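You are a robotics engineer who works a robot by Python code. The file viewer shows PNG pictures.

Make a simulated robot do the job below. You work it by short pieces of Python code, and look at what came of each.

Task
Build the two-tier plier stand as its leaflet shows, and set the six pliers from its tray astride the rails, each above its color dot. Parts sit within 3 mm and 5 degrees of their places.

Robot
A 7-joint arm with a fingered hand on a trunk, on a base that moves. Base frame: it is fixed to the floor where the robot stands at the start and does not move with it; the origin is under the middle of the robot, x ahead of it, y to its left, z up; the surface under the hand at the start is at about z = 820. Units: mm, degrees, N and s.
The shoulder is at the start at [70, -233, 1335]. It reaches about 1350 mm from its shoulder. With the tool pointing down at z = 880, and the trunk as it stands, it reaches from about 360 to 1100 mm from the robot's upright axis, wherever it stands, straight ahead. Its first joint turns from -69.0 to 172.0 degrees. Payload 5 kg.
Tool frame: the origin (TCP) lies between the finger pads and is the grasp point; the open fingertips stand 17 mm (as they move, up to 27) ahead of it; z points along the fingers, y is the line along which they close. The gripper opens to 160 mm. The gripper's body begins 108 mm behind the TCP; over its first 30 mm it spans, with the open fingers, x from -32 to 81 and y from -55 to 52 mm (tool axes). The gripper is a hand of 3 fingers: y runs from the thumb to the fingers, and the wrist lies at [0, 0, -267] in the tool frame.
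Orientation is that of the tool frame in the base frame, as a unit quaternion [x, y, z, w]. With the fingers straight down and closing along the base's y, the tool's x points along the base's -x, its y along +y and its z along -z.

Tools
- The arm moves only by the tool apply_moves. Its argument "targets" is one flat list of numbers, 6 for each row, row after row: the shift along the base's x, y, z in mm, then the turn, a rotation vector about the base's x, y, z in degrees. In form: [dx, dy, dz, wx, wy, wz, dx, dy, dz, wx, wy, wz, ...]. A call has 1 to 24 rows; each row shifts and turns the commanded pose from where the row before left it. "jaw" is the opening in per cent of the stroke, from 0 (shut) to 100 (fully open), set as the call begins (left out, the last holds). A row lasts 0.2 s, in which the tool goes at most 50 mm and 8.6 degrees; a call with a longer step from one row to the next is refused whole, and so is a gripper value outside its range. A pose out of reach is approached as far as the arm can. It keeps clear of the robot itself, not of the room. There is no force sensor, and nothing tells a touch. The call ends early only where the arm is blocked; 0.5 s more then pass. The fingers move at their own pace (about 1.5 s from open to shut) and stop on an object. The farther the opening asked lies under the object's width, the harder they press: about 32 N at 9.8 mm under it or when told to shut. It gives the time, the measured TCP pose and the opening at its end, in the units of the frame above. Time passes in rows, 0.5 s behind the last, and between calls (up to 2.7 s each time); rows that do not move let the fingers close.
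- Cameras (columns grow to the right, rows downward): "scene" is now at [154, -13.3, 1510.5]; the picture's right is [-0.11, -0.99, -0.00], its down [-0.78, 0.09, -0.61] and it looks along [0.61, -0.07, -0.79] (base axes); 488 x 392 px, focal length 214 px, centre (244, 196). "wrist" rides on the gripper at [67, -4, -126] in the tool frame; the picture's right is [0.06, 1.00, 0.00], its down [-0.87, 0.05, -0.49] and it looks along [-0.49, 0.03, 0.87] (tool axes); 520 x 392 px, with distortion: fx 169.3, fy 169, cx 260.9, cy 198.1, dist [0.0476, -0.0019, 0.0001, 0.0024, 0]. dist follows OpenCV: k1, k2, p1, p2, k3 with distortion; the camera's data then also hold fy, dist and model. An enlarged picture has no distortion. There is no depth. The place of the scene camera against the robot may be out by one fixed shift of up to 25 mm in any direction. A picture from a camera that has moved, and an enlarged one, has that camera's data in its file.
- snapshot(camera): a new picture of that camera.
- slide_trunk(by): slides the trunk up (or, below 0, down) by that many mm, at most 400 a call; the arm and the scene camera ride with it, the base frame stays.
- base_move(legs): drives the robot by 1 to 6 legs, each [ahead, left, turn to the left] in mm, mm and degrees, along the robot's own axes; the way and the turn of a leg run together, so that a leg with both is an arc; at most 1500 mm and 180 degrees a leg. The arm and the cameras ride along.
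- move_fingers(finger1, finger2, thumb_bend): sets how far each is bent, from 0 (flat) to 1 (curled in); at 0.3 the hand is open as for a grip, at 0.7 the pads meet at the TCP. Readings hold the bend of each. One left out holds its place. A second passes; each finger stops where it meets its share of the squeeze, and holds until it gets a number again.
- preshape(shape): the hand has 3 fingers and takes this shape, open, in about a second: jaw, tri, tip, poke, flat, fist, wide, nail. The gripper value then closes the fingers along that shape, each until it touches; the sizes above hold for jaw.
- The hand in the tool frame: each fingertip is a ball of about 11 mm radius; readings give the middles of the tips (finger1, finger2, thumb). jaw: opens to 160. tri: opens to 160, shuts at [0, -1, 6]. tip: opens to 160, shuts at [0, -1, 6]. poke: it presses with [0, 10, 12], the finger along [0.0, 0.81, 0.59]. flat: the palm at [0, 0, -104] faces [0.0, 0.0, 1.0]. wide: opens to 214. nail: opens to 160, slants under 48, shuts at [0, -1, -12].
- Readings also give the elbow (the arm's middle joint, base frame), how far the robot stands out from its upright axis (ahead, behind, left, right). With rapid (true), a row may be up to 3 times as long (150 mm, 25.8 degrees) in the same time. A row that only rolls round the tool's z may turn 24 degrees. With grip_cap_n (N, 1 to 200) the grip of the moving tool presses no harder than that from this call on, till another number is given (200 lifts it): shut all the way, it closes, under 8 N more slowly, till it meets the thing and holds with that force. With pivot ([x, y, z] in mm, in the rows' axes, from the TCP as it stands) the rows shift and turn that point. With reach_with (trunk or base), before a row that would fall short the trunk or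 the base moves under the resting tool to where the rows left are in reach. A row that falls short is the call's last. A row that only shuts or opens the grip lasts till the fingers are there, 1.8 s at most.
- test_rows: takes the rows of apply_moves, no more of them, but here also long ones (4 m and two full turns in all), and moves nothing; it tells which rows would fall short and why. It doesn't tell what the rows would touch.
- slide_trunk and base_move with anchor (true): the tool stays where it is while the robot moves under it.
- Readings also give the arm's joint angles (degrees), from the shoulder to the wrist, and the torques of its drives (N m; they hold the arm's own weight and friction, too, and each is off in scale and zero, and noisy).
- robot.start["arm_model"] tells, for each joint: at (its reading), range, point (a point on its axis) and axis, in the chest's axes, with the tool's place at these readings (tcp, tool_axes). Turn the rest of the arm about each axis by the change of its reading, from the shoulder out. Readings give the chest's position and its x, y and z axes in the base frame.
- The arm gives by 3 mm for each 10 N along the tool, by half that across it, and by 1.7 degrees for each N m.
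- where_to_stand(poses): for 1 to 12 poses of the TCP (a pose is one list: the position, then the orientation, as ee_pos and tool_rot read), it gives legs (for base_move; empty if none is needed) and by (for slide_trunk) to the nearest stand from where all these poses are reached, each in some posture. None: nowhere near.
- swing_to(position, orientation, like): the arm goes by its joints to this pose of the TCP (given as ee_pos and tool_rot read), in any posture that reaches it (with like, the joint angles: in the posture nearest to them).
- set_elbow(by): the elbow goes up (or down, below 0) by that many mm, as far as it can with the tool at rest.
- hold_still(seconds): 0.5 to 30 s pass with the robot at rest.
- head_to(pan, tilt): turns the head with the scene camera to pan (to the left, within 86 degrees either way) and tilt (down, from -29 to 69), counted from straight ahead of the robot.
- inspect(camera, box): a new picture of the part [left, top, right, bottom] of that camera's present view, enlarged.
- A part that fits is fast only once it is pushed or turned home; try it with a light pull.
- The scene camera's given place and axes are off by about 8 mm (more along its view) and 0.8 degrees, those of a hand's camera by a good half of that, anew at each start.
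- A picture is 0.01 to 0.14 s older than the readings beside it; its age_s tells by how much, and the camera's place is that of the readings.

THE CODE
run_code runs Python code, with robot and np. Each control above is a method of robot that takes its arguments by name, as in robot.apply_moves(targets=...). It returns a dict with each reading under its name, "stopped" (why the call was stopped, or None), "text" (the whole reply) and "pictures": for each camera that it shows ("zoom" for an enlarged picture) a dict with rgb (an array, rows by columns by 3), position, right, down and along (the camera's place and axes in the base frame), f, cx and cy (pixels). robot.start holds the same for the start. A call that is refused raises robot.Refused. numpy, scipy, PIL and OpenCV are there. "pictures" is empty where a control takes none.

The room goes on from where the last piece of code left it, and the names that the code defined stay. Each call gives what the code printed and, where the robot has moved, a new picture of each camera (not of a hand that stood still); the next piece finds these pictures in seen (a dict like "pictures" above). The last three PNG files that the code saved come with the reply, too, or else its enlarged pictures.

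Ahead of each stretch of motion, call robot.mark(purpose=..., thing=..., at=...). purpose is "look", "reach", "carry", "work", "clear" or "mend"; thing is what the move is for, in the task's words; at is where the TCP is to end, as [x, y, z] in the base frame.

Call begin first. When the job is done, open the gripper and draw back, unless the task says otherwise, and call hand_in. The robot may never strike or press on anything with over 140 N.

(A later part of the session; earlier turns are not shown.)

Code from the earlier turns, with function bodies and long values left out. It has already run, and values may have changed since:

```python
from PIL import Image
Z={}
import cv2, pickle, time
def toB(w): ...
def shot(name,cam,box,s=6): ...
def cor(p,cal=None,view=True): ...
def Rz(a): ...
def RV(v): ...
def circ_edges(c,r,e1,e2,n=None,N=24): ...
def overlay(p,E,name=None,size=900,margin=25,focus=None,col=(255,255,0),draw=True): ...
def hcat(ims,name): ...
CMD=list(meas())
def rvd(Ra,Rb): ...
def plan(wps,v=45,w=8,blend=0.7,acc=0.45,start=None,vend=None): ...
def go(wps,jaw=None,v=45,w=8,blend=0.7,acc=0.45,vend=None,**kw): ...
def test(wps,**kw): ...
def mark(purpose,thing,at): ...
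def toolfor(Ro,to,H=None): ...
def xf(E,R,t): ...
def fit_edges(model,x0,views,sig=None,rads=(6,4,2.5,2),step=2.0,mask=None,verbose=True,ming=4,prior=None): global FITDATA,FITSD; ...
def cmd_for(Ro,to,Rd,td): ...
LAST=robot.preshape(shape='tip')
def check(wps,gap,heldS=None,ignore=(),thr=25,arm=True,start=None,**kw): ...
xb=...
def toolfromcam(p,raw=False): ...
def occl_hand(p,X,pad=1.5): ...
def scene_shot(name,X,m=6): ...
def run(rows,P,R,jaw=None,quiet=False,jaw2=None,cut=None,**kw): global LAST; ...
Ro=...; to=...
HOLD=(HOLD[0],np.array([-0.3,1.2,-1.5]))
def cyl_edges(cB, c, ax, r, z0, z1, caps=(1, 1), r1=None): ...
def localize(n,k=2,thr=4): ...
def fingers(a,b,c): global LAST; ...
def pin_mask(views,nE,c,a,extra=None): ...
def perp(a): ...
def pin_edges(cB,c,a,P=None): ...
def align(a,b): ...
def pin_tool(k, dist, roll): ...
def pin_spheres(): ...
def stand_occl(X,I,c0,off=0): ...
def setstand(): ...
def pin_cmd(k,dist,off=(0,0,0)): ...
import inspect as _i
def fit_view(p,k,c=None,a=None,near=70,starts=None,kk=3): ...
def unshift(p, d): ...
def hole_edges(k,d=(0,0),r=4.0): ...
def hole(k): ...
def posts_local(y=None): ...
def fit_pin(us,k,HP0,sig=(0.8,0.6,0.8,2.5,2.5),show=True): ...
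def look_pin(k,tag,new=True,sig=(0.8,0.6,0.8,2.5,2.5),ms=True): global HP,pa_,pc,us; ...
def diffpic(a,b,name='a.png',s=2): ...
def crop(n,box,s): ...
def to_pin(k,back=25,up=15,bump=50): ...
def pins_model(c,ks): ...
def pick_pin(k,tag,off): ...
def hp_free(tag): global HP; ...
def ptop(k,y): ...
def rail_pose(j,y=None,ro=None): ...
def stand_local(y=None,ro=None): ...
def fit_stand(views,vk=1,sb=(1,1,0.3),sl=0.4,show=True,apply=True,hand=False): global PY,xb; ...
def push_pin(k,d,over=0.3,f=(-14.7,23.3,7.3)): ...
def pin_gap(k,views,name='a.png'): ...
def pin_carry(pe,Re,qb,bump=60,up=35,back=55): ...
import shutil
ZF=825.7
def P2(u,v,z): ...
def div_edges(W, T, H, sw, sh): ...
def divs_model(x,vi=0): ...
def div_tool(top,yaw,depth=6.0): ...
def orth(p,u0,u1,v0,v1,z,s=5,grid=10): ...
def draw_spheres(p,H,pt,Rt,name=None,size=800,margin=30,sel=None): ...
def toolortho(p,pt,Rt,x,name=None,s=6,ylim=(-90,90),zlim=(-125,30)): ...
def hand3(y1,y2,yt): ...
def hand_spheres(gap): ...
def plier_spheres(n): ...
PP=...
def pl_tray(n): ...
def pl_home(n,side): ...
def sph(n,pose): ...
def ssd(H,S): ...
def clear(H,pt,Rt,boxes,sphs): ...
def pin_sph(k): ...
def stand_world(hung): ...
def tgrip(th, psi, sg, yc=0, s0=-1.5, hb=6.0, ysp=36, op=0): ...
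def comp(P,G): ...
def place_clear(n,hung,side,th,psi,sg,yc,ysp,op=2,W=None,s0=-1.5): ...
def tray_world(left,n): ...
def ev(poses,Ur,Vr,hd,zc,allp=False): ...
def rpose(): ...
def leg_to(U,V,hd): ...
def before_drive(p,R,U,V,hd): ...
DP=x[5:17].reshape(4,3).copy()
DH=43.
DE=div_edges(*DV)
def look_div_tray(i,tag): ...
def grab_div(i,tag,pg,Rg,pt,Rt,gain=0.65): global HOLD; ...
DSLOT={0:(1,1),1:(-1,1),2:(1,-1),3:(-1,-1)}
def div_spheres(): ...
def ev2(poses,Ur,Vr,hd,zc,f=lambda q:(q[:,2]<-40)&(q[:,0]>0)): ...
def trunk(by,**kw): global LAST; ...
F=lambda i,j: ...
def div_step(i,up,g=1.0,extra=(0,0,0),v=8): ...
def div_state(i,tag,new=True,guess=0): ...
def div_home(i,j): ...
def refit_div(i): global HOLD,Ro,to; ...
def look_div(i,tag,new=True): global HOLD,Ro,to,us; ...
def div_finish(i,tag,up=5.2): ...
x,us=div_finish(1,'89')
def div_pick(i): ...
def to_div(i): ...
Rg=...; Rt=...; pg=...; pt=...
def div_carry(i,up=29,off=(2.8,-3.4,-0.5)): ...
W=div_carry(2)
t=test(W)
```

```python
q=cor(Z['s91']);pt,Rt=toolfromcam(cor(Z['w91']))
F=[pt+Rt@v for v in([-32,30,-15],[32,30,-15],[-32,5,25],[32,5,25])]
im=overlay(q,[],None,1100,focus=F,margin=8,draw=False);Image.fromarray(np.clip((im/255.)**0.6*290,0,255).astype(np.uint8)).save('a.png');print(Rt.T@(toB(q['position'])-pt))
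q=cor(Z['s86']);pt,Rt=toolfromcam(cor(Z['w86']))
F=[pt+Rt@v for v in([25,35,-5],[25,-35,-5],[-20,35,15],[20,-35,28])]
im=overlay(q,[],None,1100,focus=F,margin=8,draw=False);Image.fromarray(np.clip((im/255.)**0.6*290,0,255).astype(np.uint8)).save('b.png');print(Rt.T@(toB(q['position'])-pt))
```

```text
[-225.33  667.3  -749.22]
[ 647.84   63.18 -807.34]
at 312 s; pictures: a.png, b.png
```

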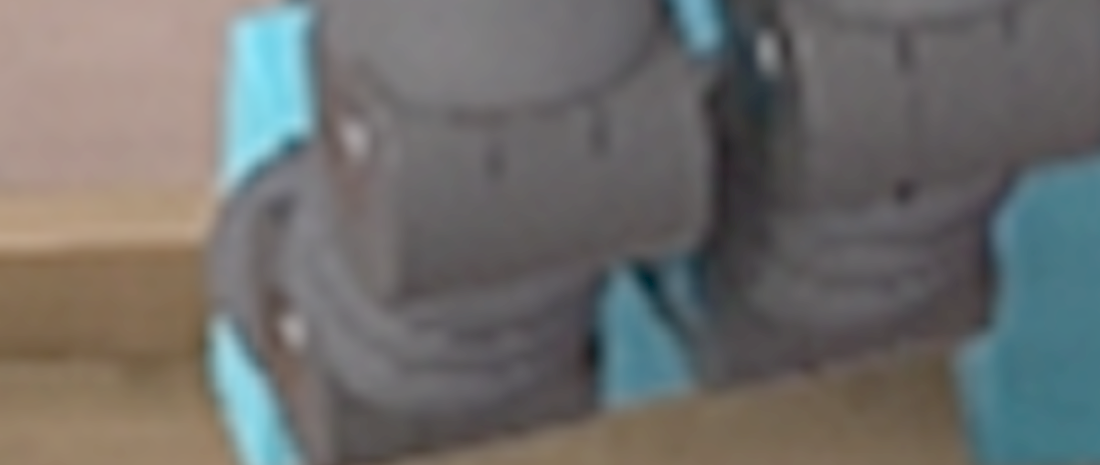

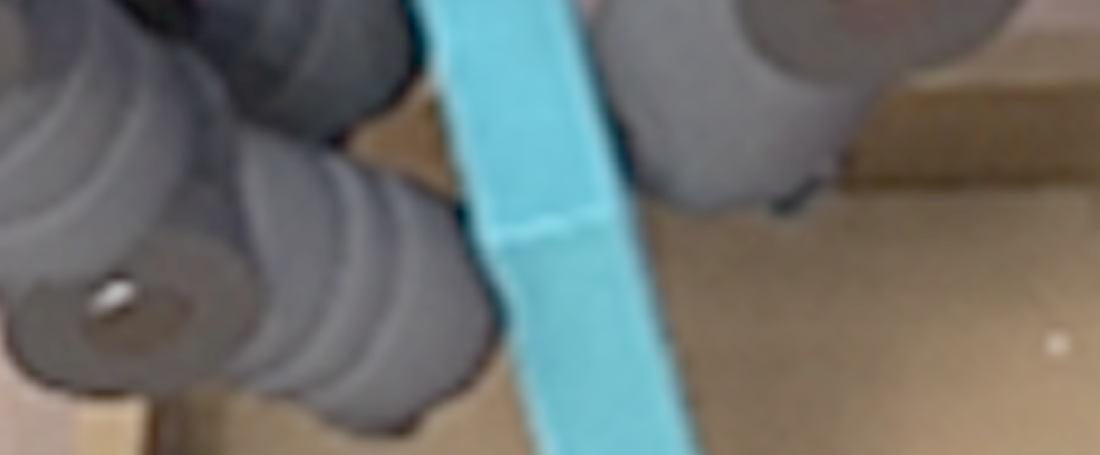

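```python
go(W,vend=0.2);look_div(2,'92')
```

```text
t 316.8 pos [875.5  612.29 999.  ] err [-3.76  3.22 -2.08] rot err [0.08 0.04 0.35] gap 11.1 stopped None 
 q [78.9, 92.5, -100.8, 106.7, -65.7, -1.8, 27.0] tau [16.8, 10.3, 17.99, 2.56, 0.05, 0.13, -0.01] 
 tips [[15.1, 15.2, 5.6], [-15.5, 14.8, 5.2], [0.4, -15.1, 4.0]] [0.68, 0.68, 0.68]
wrist [-0.48 -1.1  -0.53 -0.    0.15 -0.05] 1342 0.32
scene [-1.19 -4.07  0.32 -0.02  0.04 -0.01] 2278 0.22
(np.float64(274.4735118010792), array([ 0.28, -0.96,  1.08,  1.01,  0.35, -0.55]), [(273, 0.43), (164, 0.21)])
bottom [ 0.04  1.53 26.83] top [ 0.07  0.73 26.82] rot [ 1.06  0.06 -0.14]
at 317 s; pictures: scene, wrist, a.png
```

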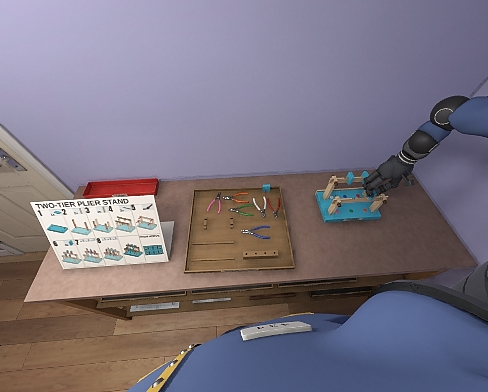

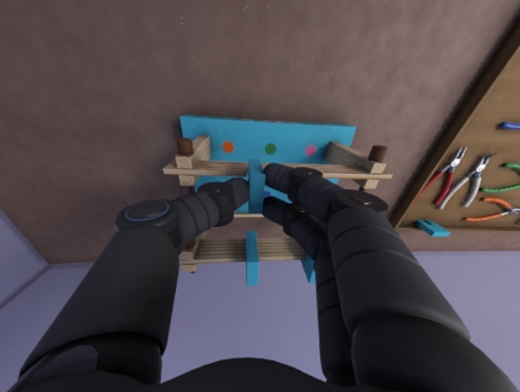

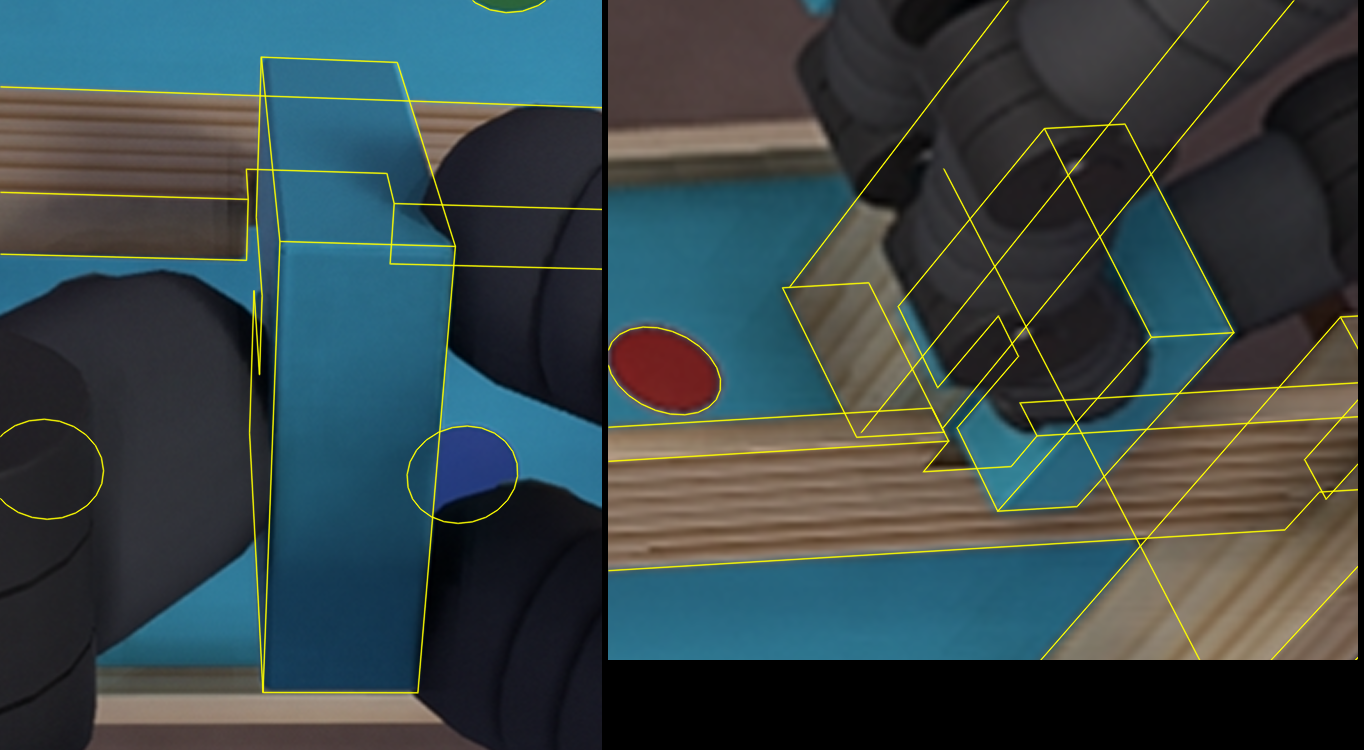

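```python
def div_step2(i,up,extra=(0,0,0),v=6,up0=23.5):
    Rd,td=div_home(*DSLOT[i]);p,R=cmd_for(Ro,to,Rd,td+[0,0,up]);p=p+extra;go([(p+[0,0,up0-up],R),(p,R)],v=v,blend=0.4)
mark('work','divider',CMD[0]-[0,0,23])
div_step2(2,13,(0,-0.3,0));look_div(2,'93')
```

```text
t 317.9 pos [874.47 611.4  986.  ] err [-4.7   3.26 -1.34] rot err [-0.06  0.08  0.15] gap 11.1 stopped None 
 q [78.0, 91.6, -101.2, 105.6, -65.2, -1.2, 26.8] tau [17.0, 8.53, 17.68, 0.54, 0.46, 0.07, 0.09] 
 tips [[15.1, 15.2, 5.6], [-15.5, 14.8, 5.2], [0.4, -15.1, 4.0]] [0.68, 0.68, 0.68]
wrist [-0.25 -1.35 -0.28  0.28  0.04 -0.02] 1304 0.4
scene [-1.26 -6.16 -0.44  0.1   0.04 -0.01] 2315 0.25
(np.float64(264.8682634473091), array([-0.02,  0.03, -0.32, -0.01, -0.06, -0.17]), [(268, 0.33), (168, 0.17)])
bottom [ 0.06 -0.34 14.74] top [ 0.23 -0.12 14.74] rot [-0.3   0.22 -0.29]
at 318 s; pictures: scene, wrist, a.png
```

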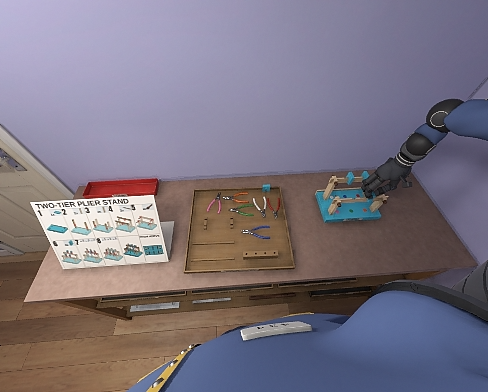

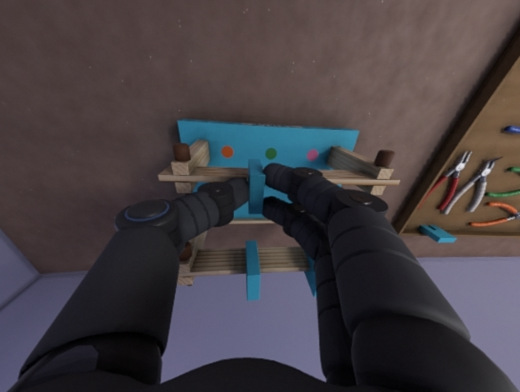

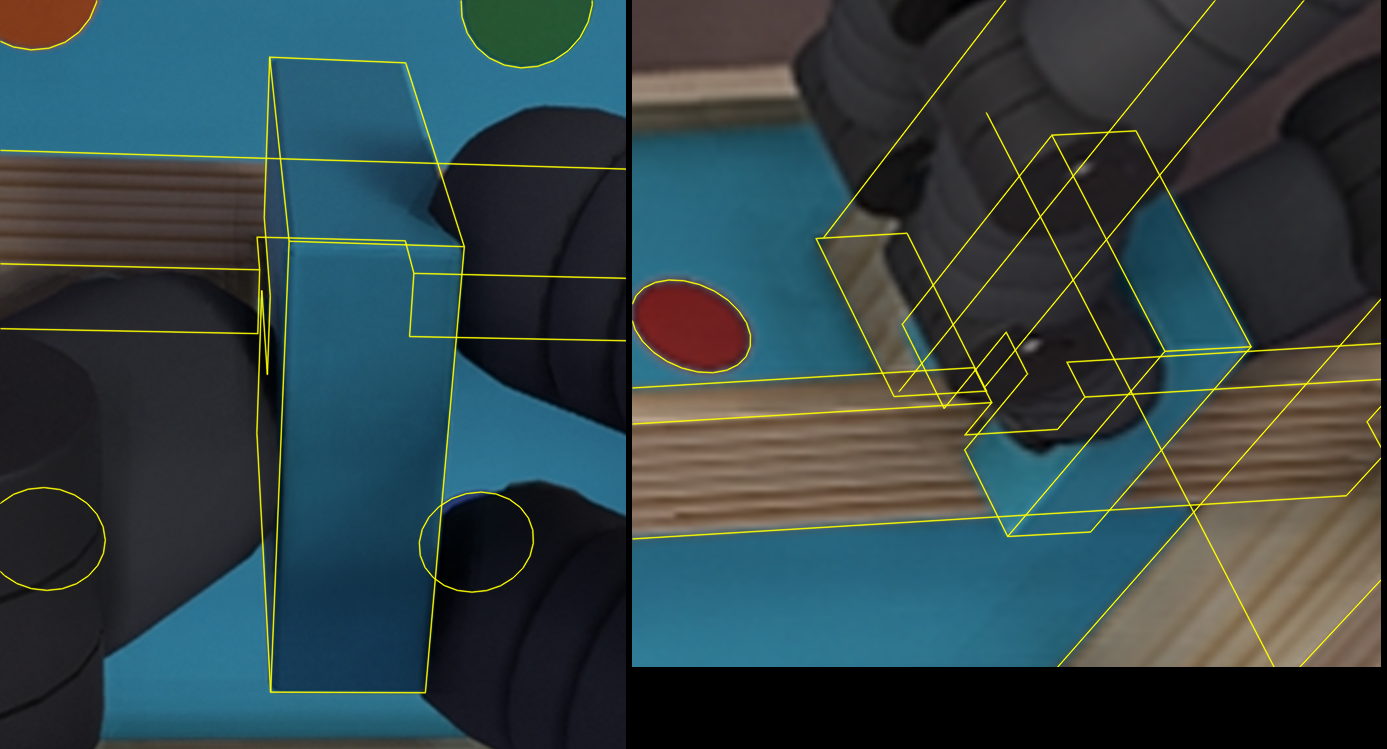

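```python
div_step(2,2.5,1.0,v=5);look_div(2,'94')
pt,Rt=toolfromcam(us[0]);Rd,td=div_home(*DSLOT[2]);print('thumb ball above rail top',(pt+Rt@LAST['fingertips'][2])[2]-(td[2]-18.1))
```

```text
t 319.2 pos [874.54 612.07 974.7 ] err [-4.4   3.76 -0.4 ] rot err [-0.25  0.27 -0.04] gap 10.9 stopped None 
 q [77.0, 91.2, -101.7, 105.0, -63.8, -1.5, 26.5] tau [15.85, 8.45, 17.08, 1.89, 0.08, 0.0, -0.04] 
 tips [[15.1, 15.2, 5.6], [-15.5, 14.8, 5.2], [-0.3, -14.2, 3.9]] [0.68, 0.68, 0.68]
wrist [-0.37 -1.31  0.48  0.17  0.08  0.02] 1189 0.37
scene [-1.03 -8.28 -0.36  0.2   0.06  0.02] 2277 0.29
(np.float64(235.2819923633359), array([-0.4 ,  0.4 , -0.7 ,  1.09, -0.7 , -0.04]), [(244, 0.48), (171, 0.28)])
bottom [1.1  0.36 2.78] top [ 0.79 -0.34  2.77] rot [ 0.94 -0.4  -0.34]
thumb ball above rail top 15.092772992172513
at 319 s; pictures: scene, wrist, a.png
```

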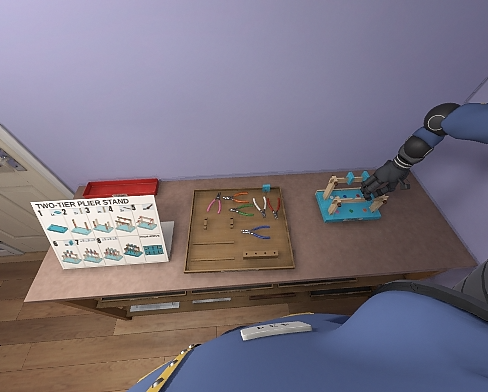

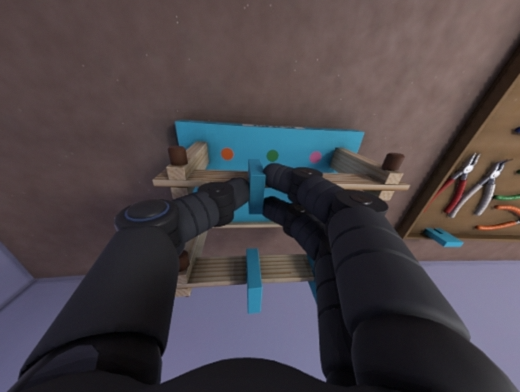

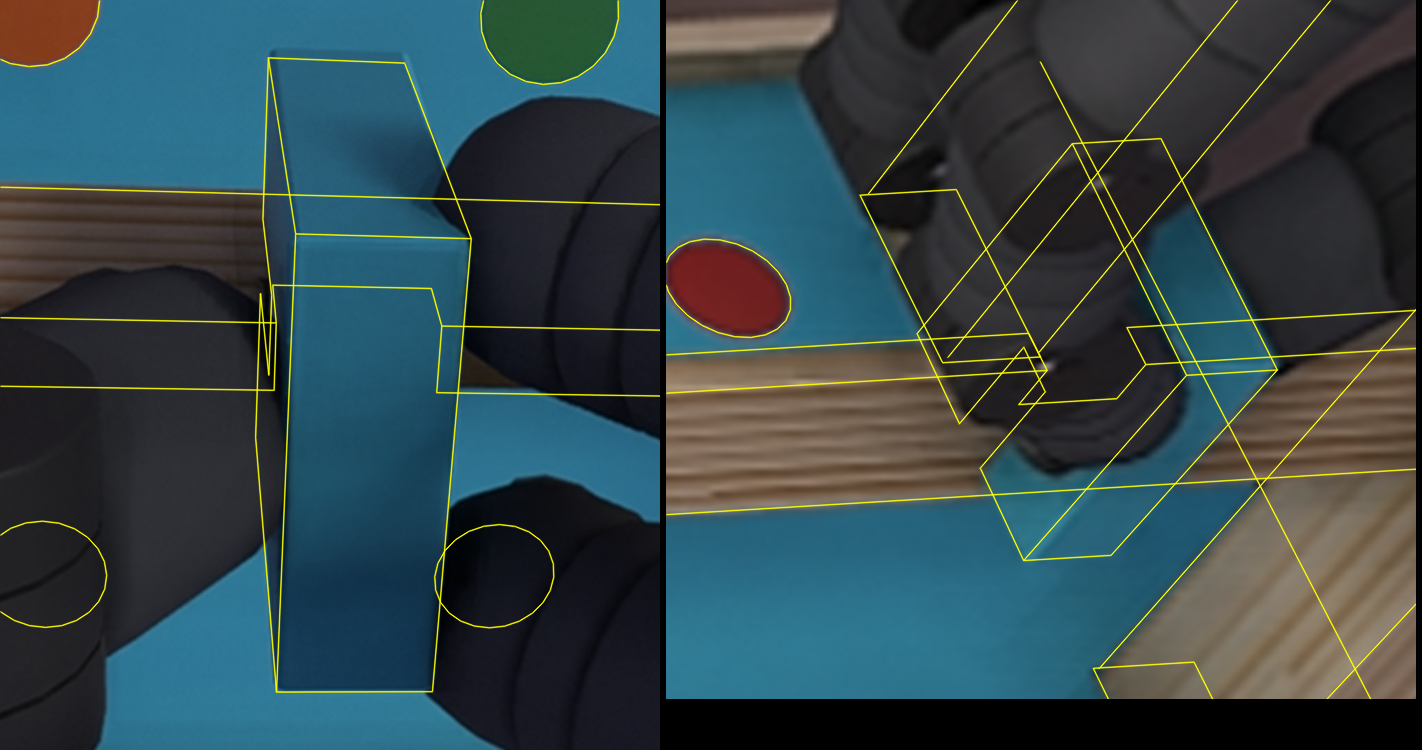

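```python
mark('clear','divider',CMD[0]+[0,0,27])
rows,P,R=plan([(CMD[0]+[0,0,27],CMD[1])],v=14);d0=np.array([0,0,1.0])
run(np.r_[[np.r_[d0,0,0,0]],rows],np.r_[[CMD[0]+d0],P+d0],np.r_[[CMD[1]],R],jaw=24/1.6)
x,us=div_state(2,'95')
```

```text
t 320.6 pos [ 876.17  610.34 1003.5 ] err [-2.77  2.03  0.4 ] rot err [-0.22  0.38 -0.04] gap 25.1 stopped None 
 q [78.0, 92.4, -99.3, 106.4, -67.1, -0.9, 27.0] tau [16.66, 8.6, 17.17, 3.36, 0.34, 0.21, -0.22] 
 tips [[15.3, 22.4, 6.5], [-14.7, 21.8, 5.6], [-0.1, -23.3, 4.0]] [0.64, 0.64, 0.64]
divider off its seat [ 0.33 -0.05 -0.44 -0.5  -0.42  0.64] [(328, 0.46), (202, 0.41)]
at 321 s; pictures: scene, wrist, a.png
```

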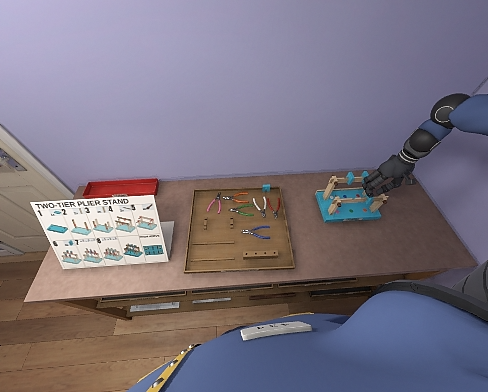

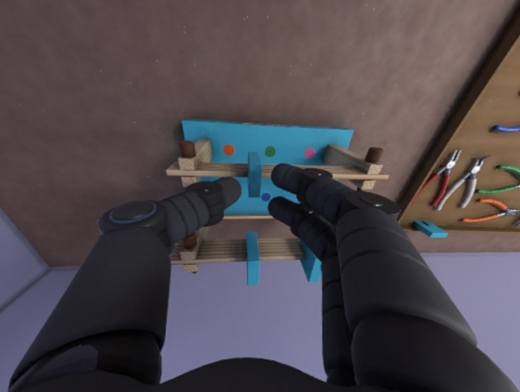

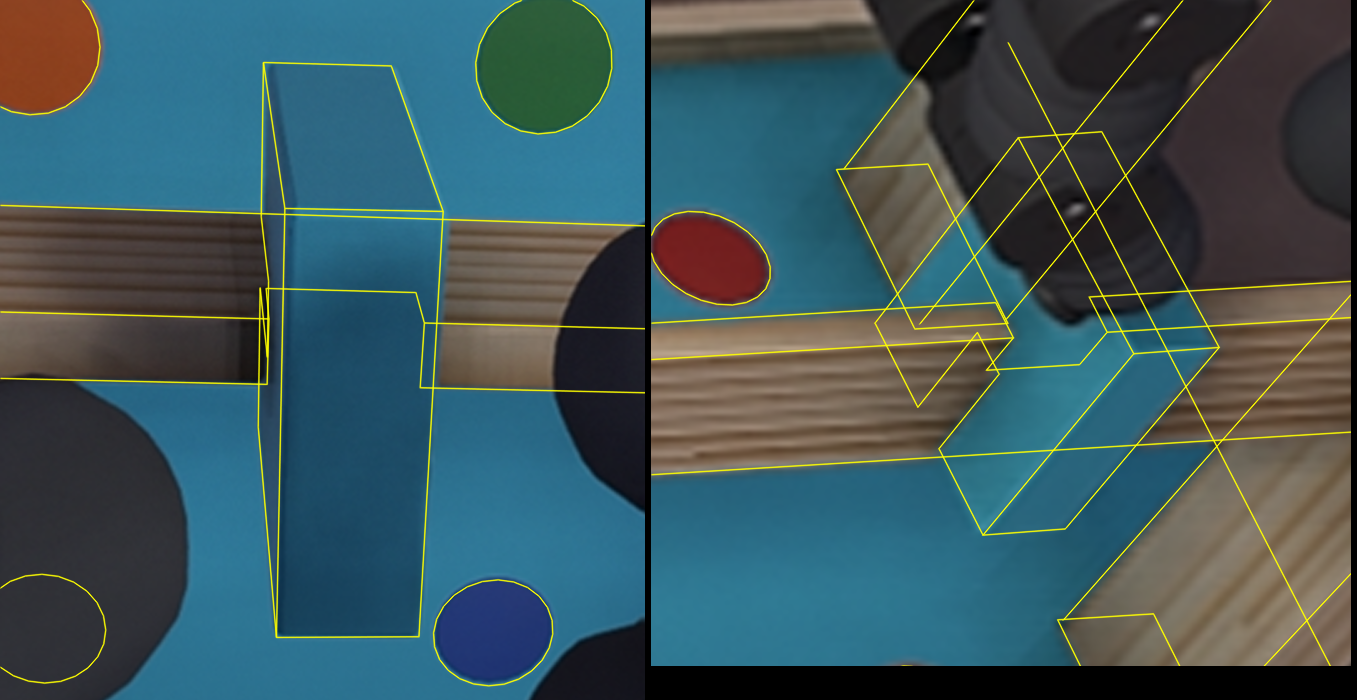

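```python
def to_div(i):
    pd_,Rd_=div_pick(i);p0=CMD[0];W=[(p0+[-15,-2,14],CMD[1])];zt=p0[2]+20
    for t in(0.3,0.55,0.8): W.append((np.r_[p0[0]*(1-t)+pd_[0]*t,p0[1]+(pd_[1]-p0[1])*max(0,t-0.3)/0.65,zt-max(0,t-0.3)**2*260],RV(rvd(Rd_,CMD[1])*np.clip((t-0.15)/0.7,0,1))@CMD[1]))
    return W+[(pd_+[6,-2,55],Rd_),(pd_+[2.5,-3,16],Rd_)]
W=to_div(3);check(W,24,thr=40,vend=0.25);t=test(W)
if 'every row' in t['text']:
    mark('reach','divider',div_pick(3)[0]);go(W,vend=0.25);pg,Rg,pt,Rt=look_div_tray(3,'96');print(pg,pt,rvd(Rg,Rt))
```

```text
17 rows; nearest (mm,row,part): {'div4': (5.5, 17, 3), 'spin2': (12.1, 5.75, 43), 'sdiv1-1': (20.2, 0.25, 3), 'post-11': (22.0, 6, 3), 'srail1': (23.4, 6.5, 3), 'tB': (24.1, 17, 43), 'srail-1': (30.2, 0.25, 43), 'trayfloor': (40.0, 17, 43)}
16 rows: every row is in reach
fingertips at the last pose, as now bent (base frame): [[885.0, -7.0, 880.0], [868.0, 19.0, 880.0], [914.0, 30.0, 878.0]]
t 324.6 pos [457.43 768.47 884.4 ] err [-5.17  2.07 -0.41] rot err [-0.22  0.02  0.06] gap 25.2 stopped None 
 q [80.2, 44.3, -109.4, 89.2, -66.1, -3.0, -30.8] tau [49.82, 3.92, 16.22, 0.97, 0.2, -0.02, -0.23] 
 tips [[15.3, 22.4, 6.5], [-14.7, 21.8, 5.6], [-0.1, -23.3, 4.0]] [0.64, 0.64, 0.64]
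localize w96 5 specks [0.45 0.02 0.95] [-0.   -0.05  0.09] med px 0.11
divider [-0.2  -0.03  0.42 -0.37] tool [-4.51  2.58  0.13] meas [-5.17  2.07 -0.41]
[459.9  769.37 868.31] [458.09 768.99 884.93] [0.18 0.1  0.31]
at 325 s; pictures: scene, wrist, a.png
```

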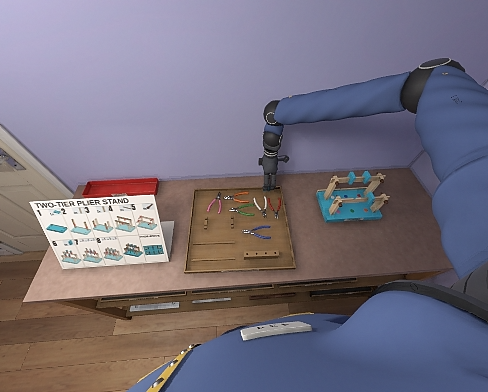

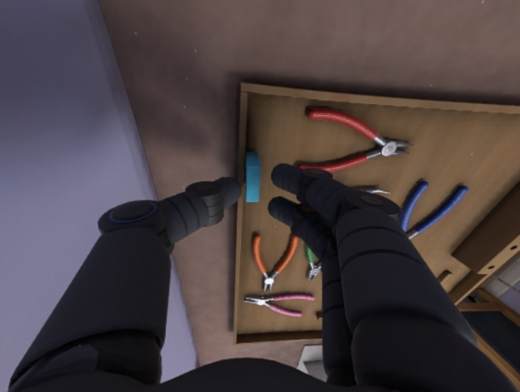

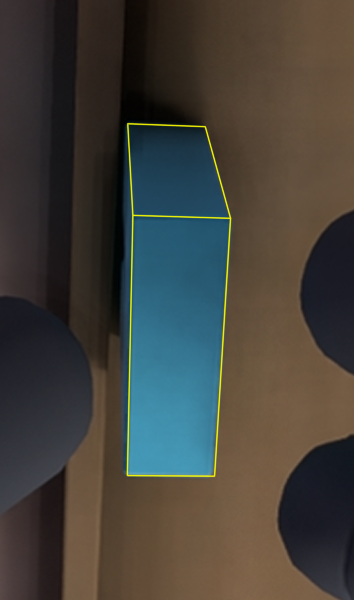

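```python
shot('w96p','wrist',[230,60,480,260],s=5)
grab_div(3,'97',pg+[0,0,0.3],Rg,pt,Rt,gain=0.9)
SL=xf(stand_local(),Rz(xb[3]),xb[:3]);scene_shot('s97b',SL[:,0],m=14);x=fit_stand([localize('s97b',k=4,thr=6)],vk=0.3)
W=div_carry(3,off=(3.4,-3.8,0.5));check(W,10,heldS=div_spheres(),thr=40,vend=0.2);t=test(W)
```

```text
t 325.8 pos [458.58 769.17 867.5 ] err [-5.38  2.13 -1.02] rot err [-0.    0.16  0.1 ] gap 25.2 stopped None 
 q [79.0, 44.2, -109.6, 88.2, -64.6, -3.5, -32.2] tau [48.56, 3.31, 17.37, 1.36, 0.05, -0.13, -0.28] 
 tips [[15.3, 22.4, 6.5], [-14.7, 21.8, 5.6], [-0.1, -23.3, 4.0]] [0.64, 0.64, 0.64]
t 327.3 pos [458.55 769.3  867.7 ] err [-5.41  2.26 -0.82] rot err [-0.    0.16  0.1 ] gap 11.6 stopped None 
 q [79.0, 44.3, -109.6, 88.2, -64.6, -3.5, -32.2] tau [47.59, 3.34, 17.63, 1.77, 0.07, 0.16, -0.02] 
 tips [[14.3, 14.1, 5.5], [-15.1, 13.2, 5.1], [-0.5, -15.1, 3.1]] [0.69, 0.68, 0.67]
t 328.4 pos [460.96 769.21 898.2 ] err [-3.    2.17 -0.32] rot err [0.   0.16 0.25] gap 11.5 stopped None 
 q [80.8, 45.3, -108.7, 90.3, -66.7, -3.1, -31.3] tau [48.8, 4.03, 17.3, 2.32, -0.04, 0.2, 0.14] 
 tips [[14.3, 14.1, 5.5], [-15.1, 13.2, 5.1], [-0.1, -13.9, 4.0]] [0.69, 0.68, 0.67]
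localize w97 6 specks [0.03 0.22 0.46] [-0.01 -0.01  0.04] med px 0.14
localize s97 15 specks [ 0.85  3.11 -0.7 ] [-0.01 -0.04  0.01] med px 0.08
[ 1.25 -0.65  3.11 -1.17  0.12  2.67  0.69 -0.95 -0.6 ] [0.21 0.03 0.23 0.07 0.26 0.1 ] [(200, 0.3), (32, 0.11)] 
HOLD [ 1.42  1.01 -3.14]
localize s97b 12 specks [1.02 3.11 0.12] [-0.   -0.01  0.01] med px 0.09
base [-0.03 -0.4   0.02] leans [ 0.3  -0.19  0.25 -0.08  0.3  -0.2   0.28 -0.01] rails [ 0.15 -0.03  0.    0.28  0.17 -0.11] views [-0.   -0.02 -0.22 -0.03  0.01 -0.  ] [(2463, 0.21)]
18 rows; nearest (mm,row,part): {'srail-1': (2.0, 18, 99), 'tB': (22.4, 0.25, 99), 'post-1-1': (28.5, 13.25, 99), 'spin0': (31.2, 13.25, 99), 'spin2': (32.0, 12.75, 99), 'sdiv1-1': (32.7, 18, 3), 'trayfloor': (35.4, 0.25, 99)}
17 rows: every row is in reach
fingertips at the last pose, as now bent (base frame): [[927.0, -358.0, 994.0], [952.0, -343.0, 995.0], [954.0, -375.0, 994.0]]
at 328 s; pictures: scene, wrist, a.png, b.png
```

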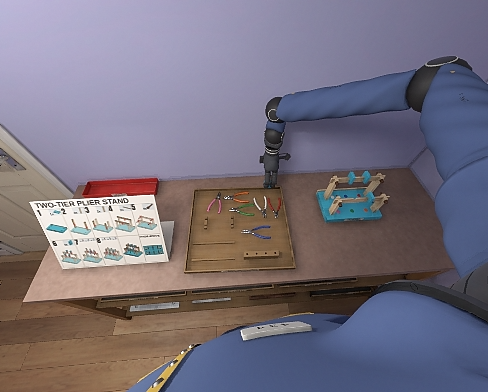

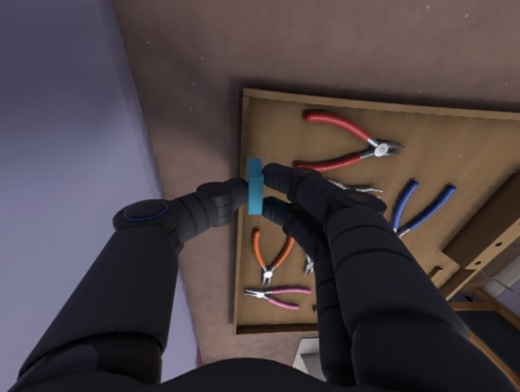

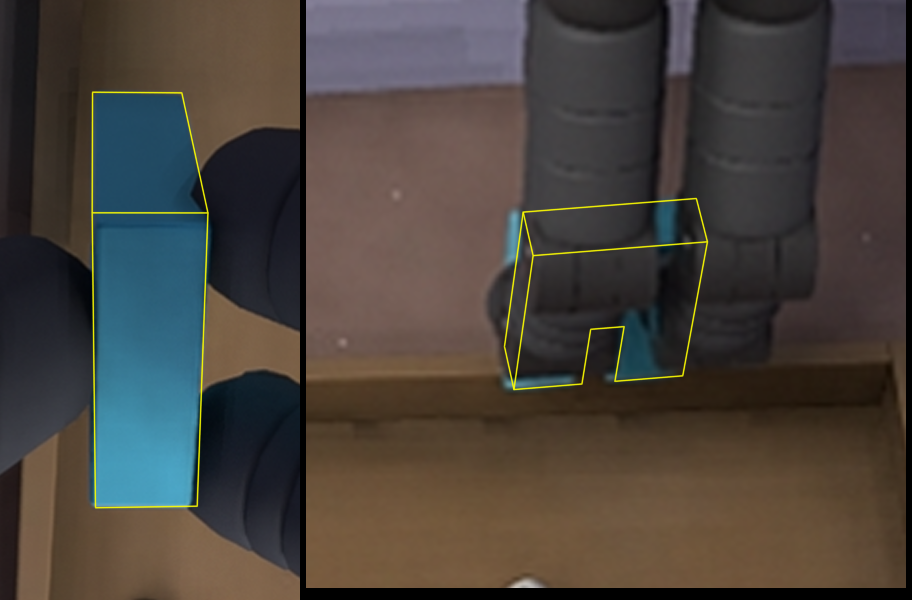

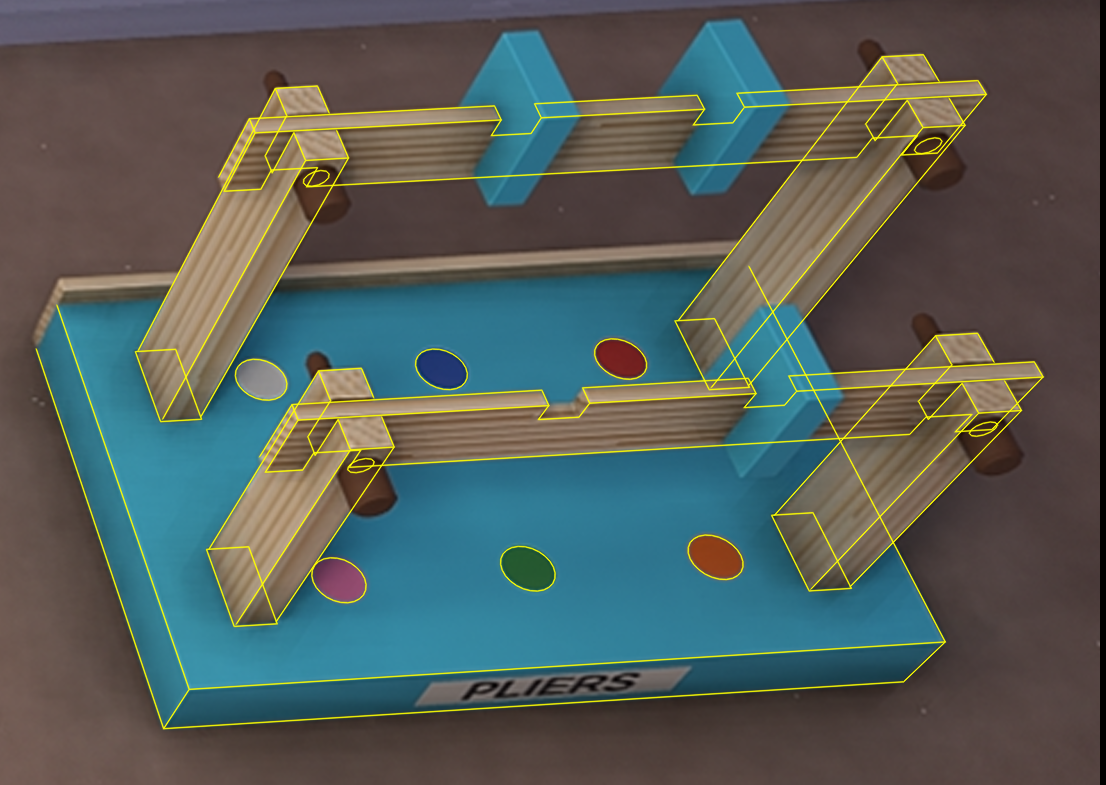

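```python
p=cor(Z['w97']);pt,Rt=toolfromcam(p);best=None
for s in[(0.3,1,-1),(1,1,-1),(-.5,1,-1),(0.3,1,-2)]:
    Ro,to=Rt@HOLD[0],pt+Rt@np.array(s);M=lambda x,vi:xf(DE,RV(x[3:6])@Ro,to+x[:3])
    x=fit_edges(M,np.zeros(6),[p],sig=[1,1,.6,1,.6,1],rads=(5,3,2,2),ming=2,step=0.8,mask=lambda vi,X,uv,I:~occl_hand(p,X),verbose=False)
    sc=sum((d[4]*np.exp(-(e/0.8)**2)).sum() for d,e in zip(*FITDATA));h=(Rt.T@RV(x[3:6])@Ro,Rt.T@(to+x[:3]-pt));print(sc,h[1])
    if best is None or sc>best[0]: best=(sc,h,M(x,0))
HOLD=best[1];overlay(p,best[2],'b.png',600,focus=best[2][:,0],margin=50)
W=div_carry(3,up=30,off=(3.4,-3.8,0.5));go(W,vend=0.2);look_div(3,'98')
```

```text
133.62053386753206 [ 1.08  1.01 -2.75]
134.4263809817964 [ 1.15  1.01 -2.83]
132.23352348655135 [ 1.05  1.01 -2.73]
136.62055755422682 [ 1.26  1.02 -2.97]
t 332.4 pos [808.51 610.76 999.5 ] err [-4.09  2.22 -1.08] rot err [ 0.03  0.04 -0.01] gap 11.6 stopped None 
 q [77.6, 88.5, -99.5, 112.1, -67.4, -6.3, 38.0] tau [21.12, 8.51, 18.33, 2.36, 0.47, -0.19, 0.03] 
 tips [[14.3, 14.1, 5.5], [-15.1, 13.2, 5.1], [-0.1, -13.9, 4.0]] [0.69, 0.68, 0.67]
wrist [-1.16  0.38  0.4   0.02 -0.03  0.07] 1239 0.25
scene [-1.15 -3.11 -0.34 -0.04  0.01 -0.01] 2042 0.21
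(np.float64(253.72433076598708), array([-0.06,  1.42, -1.93, -1.27, -0.29, -2.74]), [(195, 0.43), (206, 0.21)])
bottom [ 0.36 -1.19 28.5 ] top [ 0.15 -0.23 28.49] rot [-1.28 -0.31 -2.55]
at 332 s; pictures: scene, wrist, b.png, a.png
```

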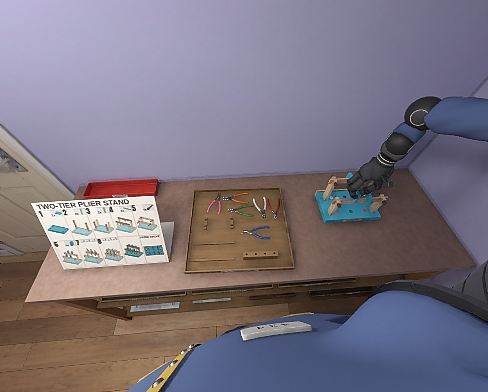

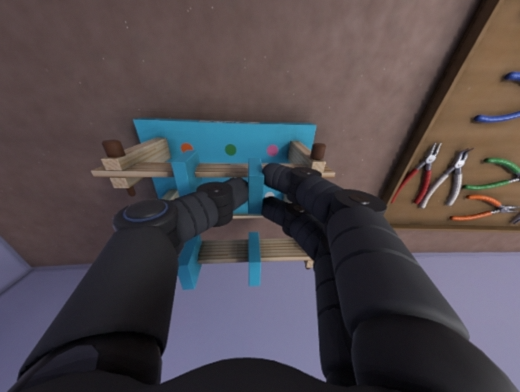

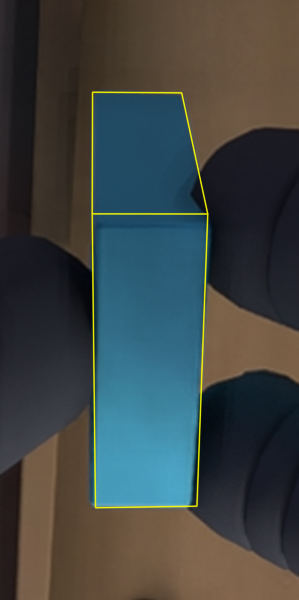

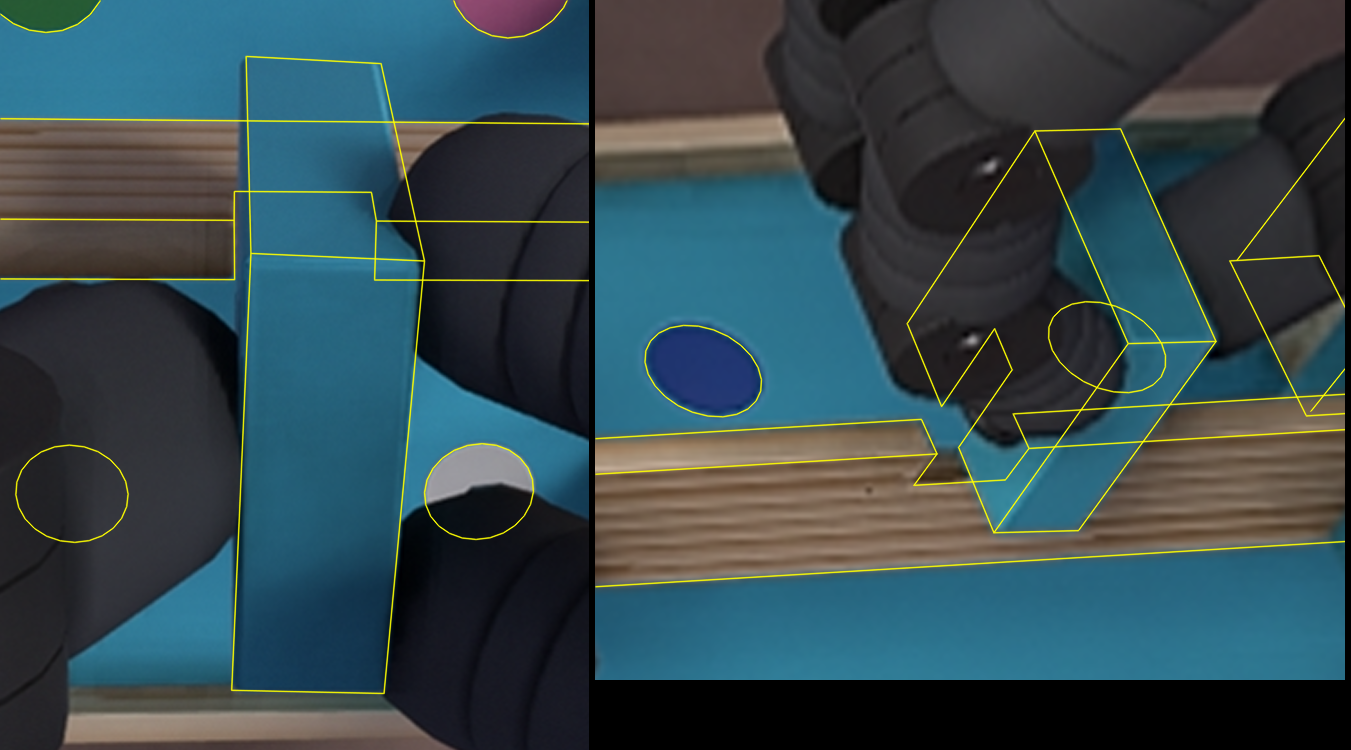

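```python
Ro=RV([0.2,0,0.55])@Ro;to=to+[0.15,0.15,0]
mark('work','divider',CMD[0]-[0,0,23])
div_step2(3,13,(0,-0.2,0));look_div(3,'99')
```

```text
t 333.9 pos [809.84 611.58 985.1 ] err [-2.48  2.86  0.07] rot err [0.13 0.23 0.35] gap 11.4 stopped None 
 q [76.2, 88.6, -100.2, 111.7, -64.1, -7.0, 34.8] tau [18.49, 9.94, 16.78, 3.52, 0.42, 0.35, 0.01] 
 tips [[14.3, 14.1, 5.5], [-15.1, 13.2, 5.1], [-0.1, -13.9, 4.0]] [0.68, 0.68, 0.67]
wrist [-0.43  0.69 -0.35 -0.    0.01  0.07] 1187 0.27
scene [-0.81 -2.11  0.21 -0.09  0.03 -0.02] 1886 0.21
(np.float64(250.51040738716281), array([-0.25,  0.03, -0.24,  0.48, -0.78, -0.28]), [(270, 0.54), (175, 0.33)])
bottom [ 1.11  0.56 12.91] top [ 0.63  0.25 12.91] rot [ 0.44 -0.62 -0.67]
at 334 s; pictures: scene, wrist, a.png
```

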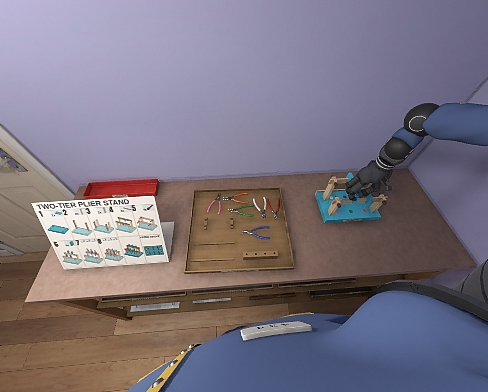

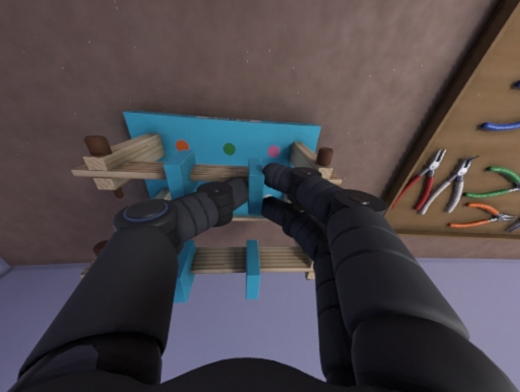

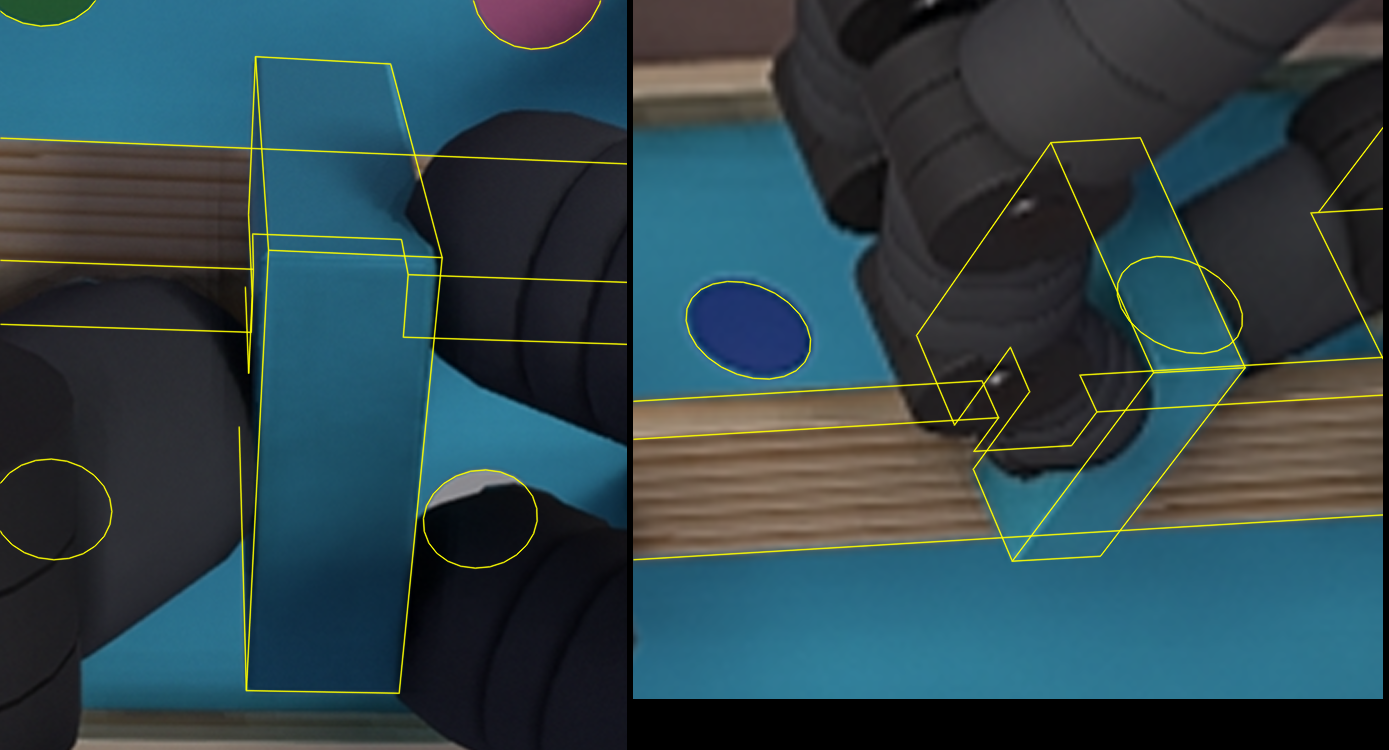

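```python
print(HOLD[1]);Ro=RV([0,0.3,0.4])@Ro;to=to+[0.2,0,0]
x,us=div_finish(3,'100',up=4.6)
```

```text
[-0.18  1.22 -0.77]
t 334.9 pos [808.01 610.72 976.4 ] err [-3.46  2.19 -0.32] rot err [-0.13 -0.01 -0.  ] gap 11.4 stopped None 
 q [75.5, 88.1, -100.4, 111.0, -63.7, -6.8, 34.6] tau [18.79, 11.33, 16.49, 1.75, 0.31, -0.05, 0.0] 
 tips [[14.3, 14.1, 5.5], [-15.1, 13.2, 5.1], [-0.1, -13.9, 4.0]] [0.68, 0.68, 0.67]
t 337.2 pos [ 807.27  611.42 1003.5 ] err [-4.21  2.89  0.78] rot err [-0.02 -0.04 -0.01] gap 25.6 stopped None 
 q [76.7, 89.0, -98.3, 112.3, -66.8, -6.0, 35.4] tau [19.78, 10.02, 16.16, 2.9, 0.27, 0.08, -0.01] 
 tips [[15.3, 21.6, 6.3], [-14.9, 22.3, 6.1], [0.0, -23.4, 3.7]] [0.64, 0.64, 0.63]
divider off its seat [-0.15 -0.08 -0.17  0.14 -0.96 -0.31] [(222, 0.65), (208, 0.48)]
at 337 s; pictures: scene, wrist, a.png
```

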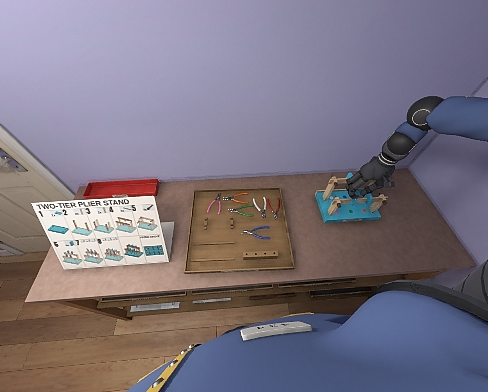

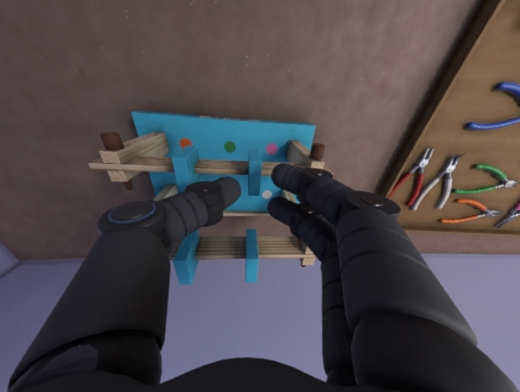

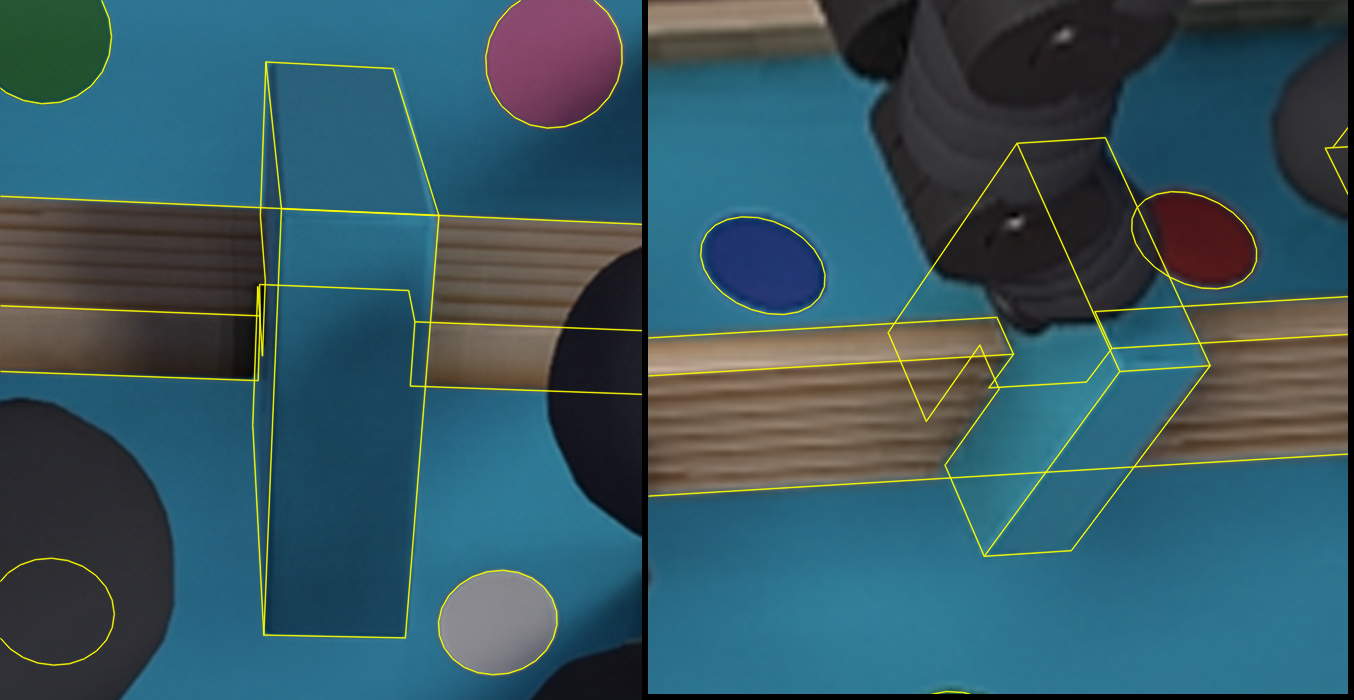

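```python
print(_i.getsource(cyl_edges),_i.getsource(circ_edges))
hcat([cv2.resize(Z[n]['rgb'],None,fx=0.7,fy=0.7,interpolation=cv2.INTER_AREA) for n in('w90p','w96p')],'a.png')
p=localize('w90p',k=3);F=lambda n:[np.array([*PP[n][:2],830])+Rz(PP[n][2])@v for v in([38,0,0],[-30,20,0],[-30,-20,0])]
hcat([overlay(p,[],None,700,focus=F(n),margin=10,draw=False) for n in('red','white')],'b.png')
```

```text
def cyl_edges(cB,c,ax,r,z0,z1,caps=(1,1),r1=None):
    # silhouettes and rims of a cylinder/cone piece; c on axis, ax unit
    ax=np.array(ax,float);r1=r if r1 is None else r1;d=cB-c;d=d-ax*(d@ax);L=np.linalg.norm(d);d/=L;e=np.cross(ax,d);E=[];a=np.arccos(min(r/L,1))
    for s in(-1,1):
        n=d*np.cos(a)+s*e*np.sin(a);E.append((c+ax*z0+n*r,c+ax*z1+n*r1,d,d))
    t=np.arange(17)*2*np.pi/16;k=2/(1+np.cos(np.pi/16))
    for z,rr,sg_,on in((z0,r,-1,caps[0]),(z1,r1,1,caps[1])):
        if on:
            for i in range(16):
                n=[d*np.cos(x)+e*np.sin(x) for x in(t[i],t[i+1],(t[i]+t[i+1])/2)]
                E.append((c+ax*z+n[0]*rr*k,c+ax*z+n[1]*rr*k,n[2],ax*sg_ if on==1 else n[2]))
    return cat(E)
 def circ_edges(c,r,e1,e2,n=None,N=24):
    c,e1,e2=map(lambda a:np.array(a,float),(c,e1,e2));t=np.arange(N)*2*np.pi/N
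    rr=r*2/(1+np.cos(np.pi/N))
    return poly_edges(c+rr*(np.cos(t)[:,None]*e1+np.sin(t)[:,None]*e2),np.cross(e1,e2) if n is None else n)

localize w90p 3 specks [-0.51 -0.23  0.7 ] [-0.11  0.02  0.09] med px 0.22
at 337 s; pictures: a.png, b.png
```

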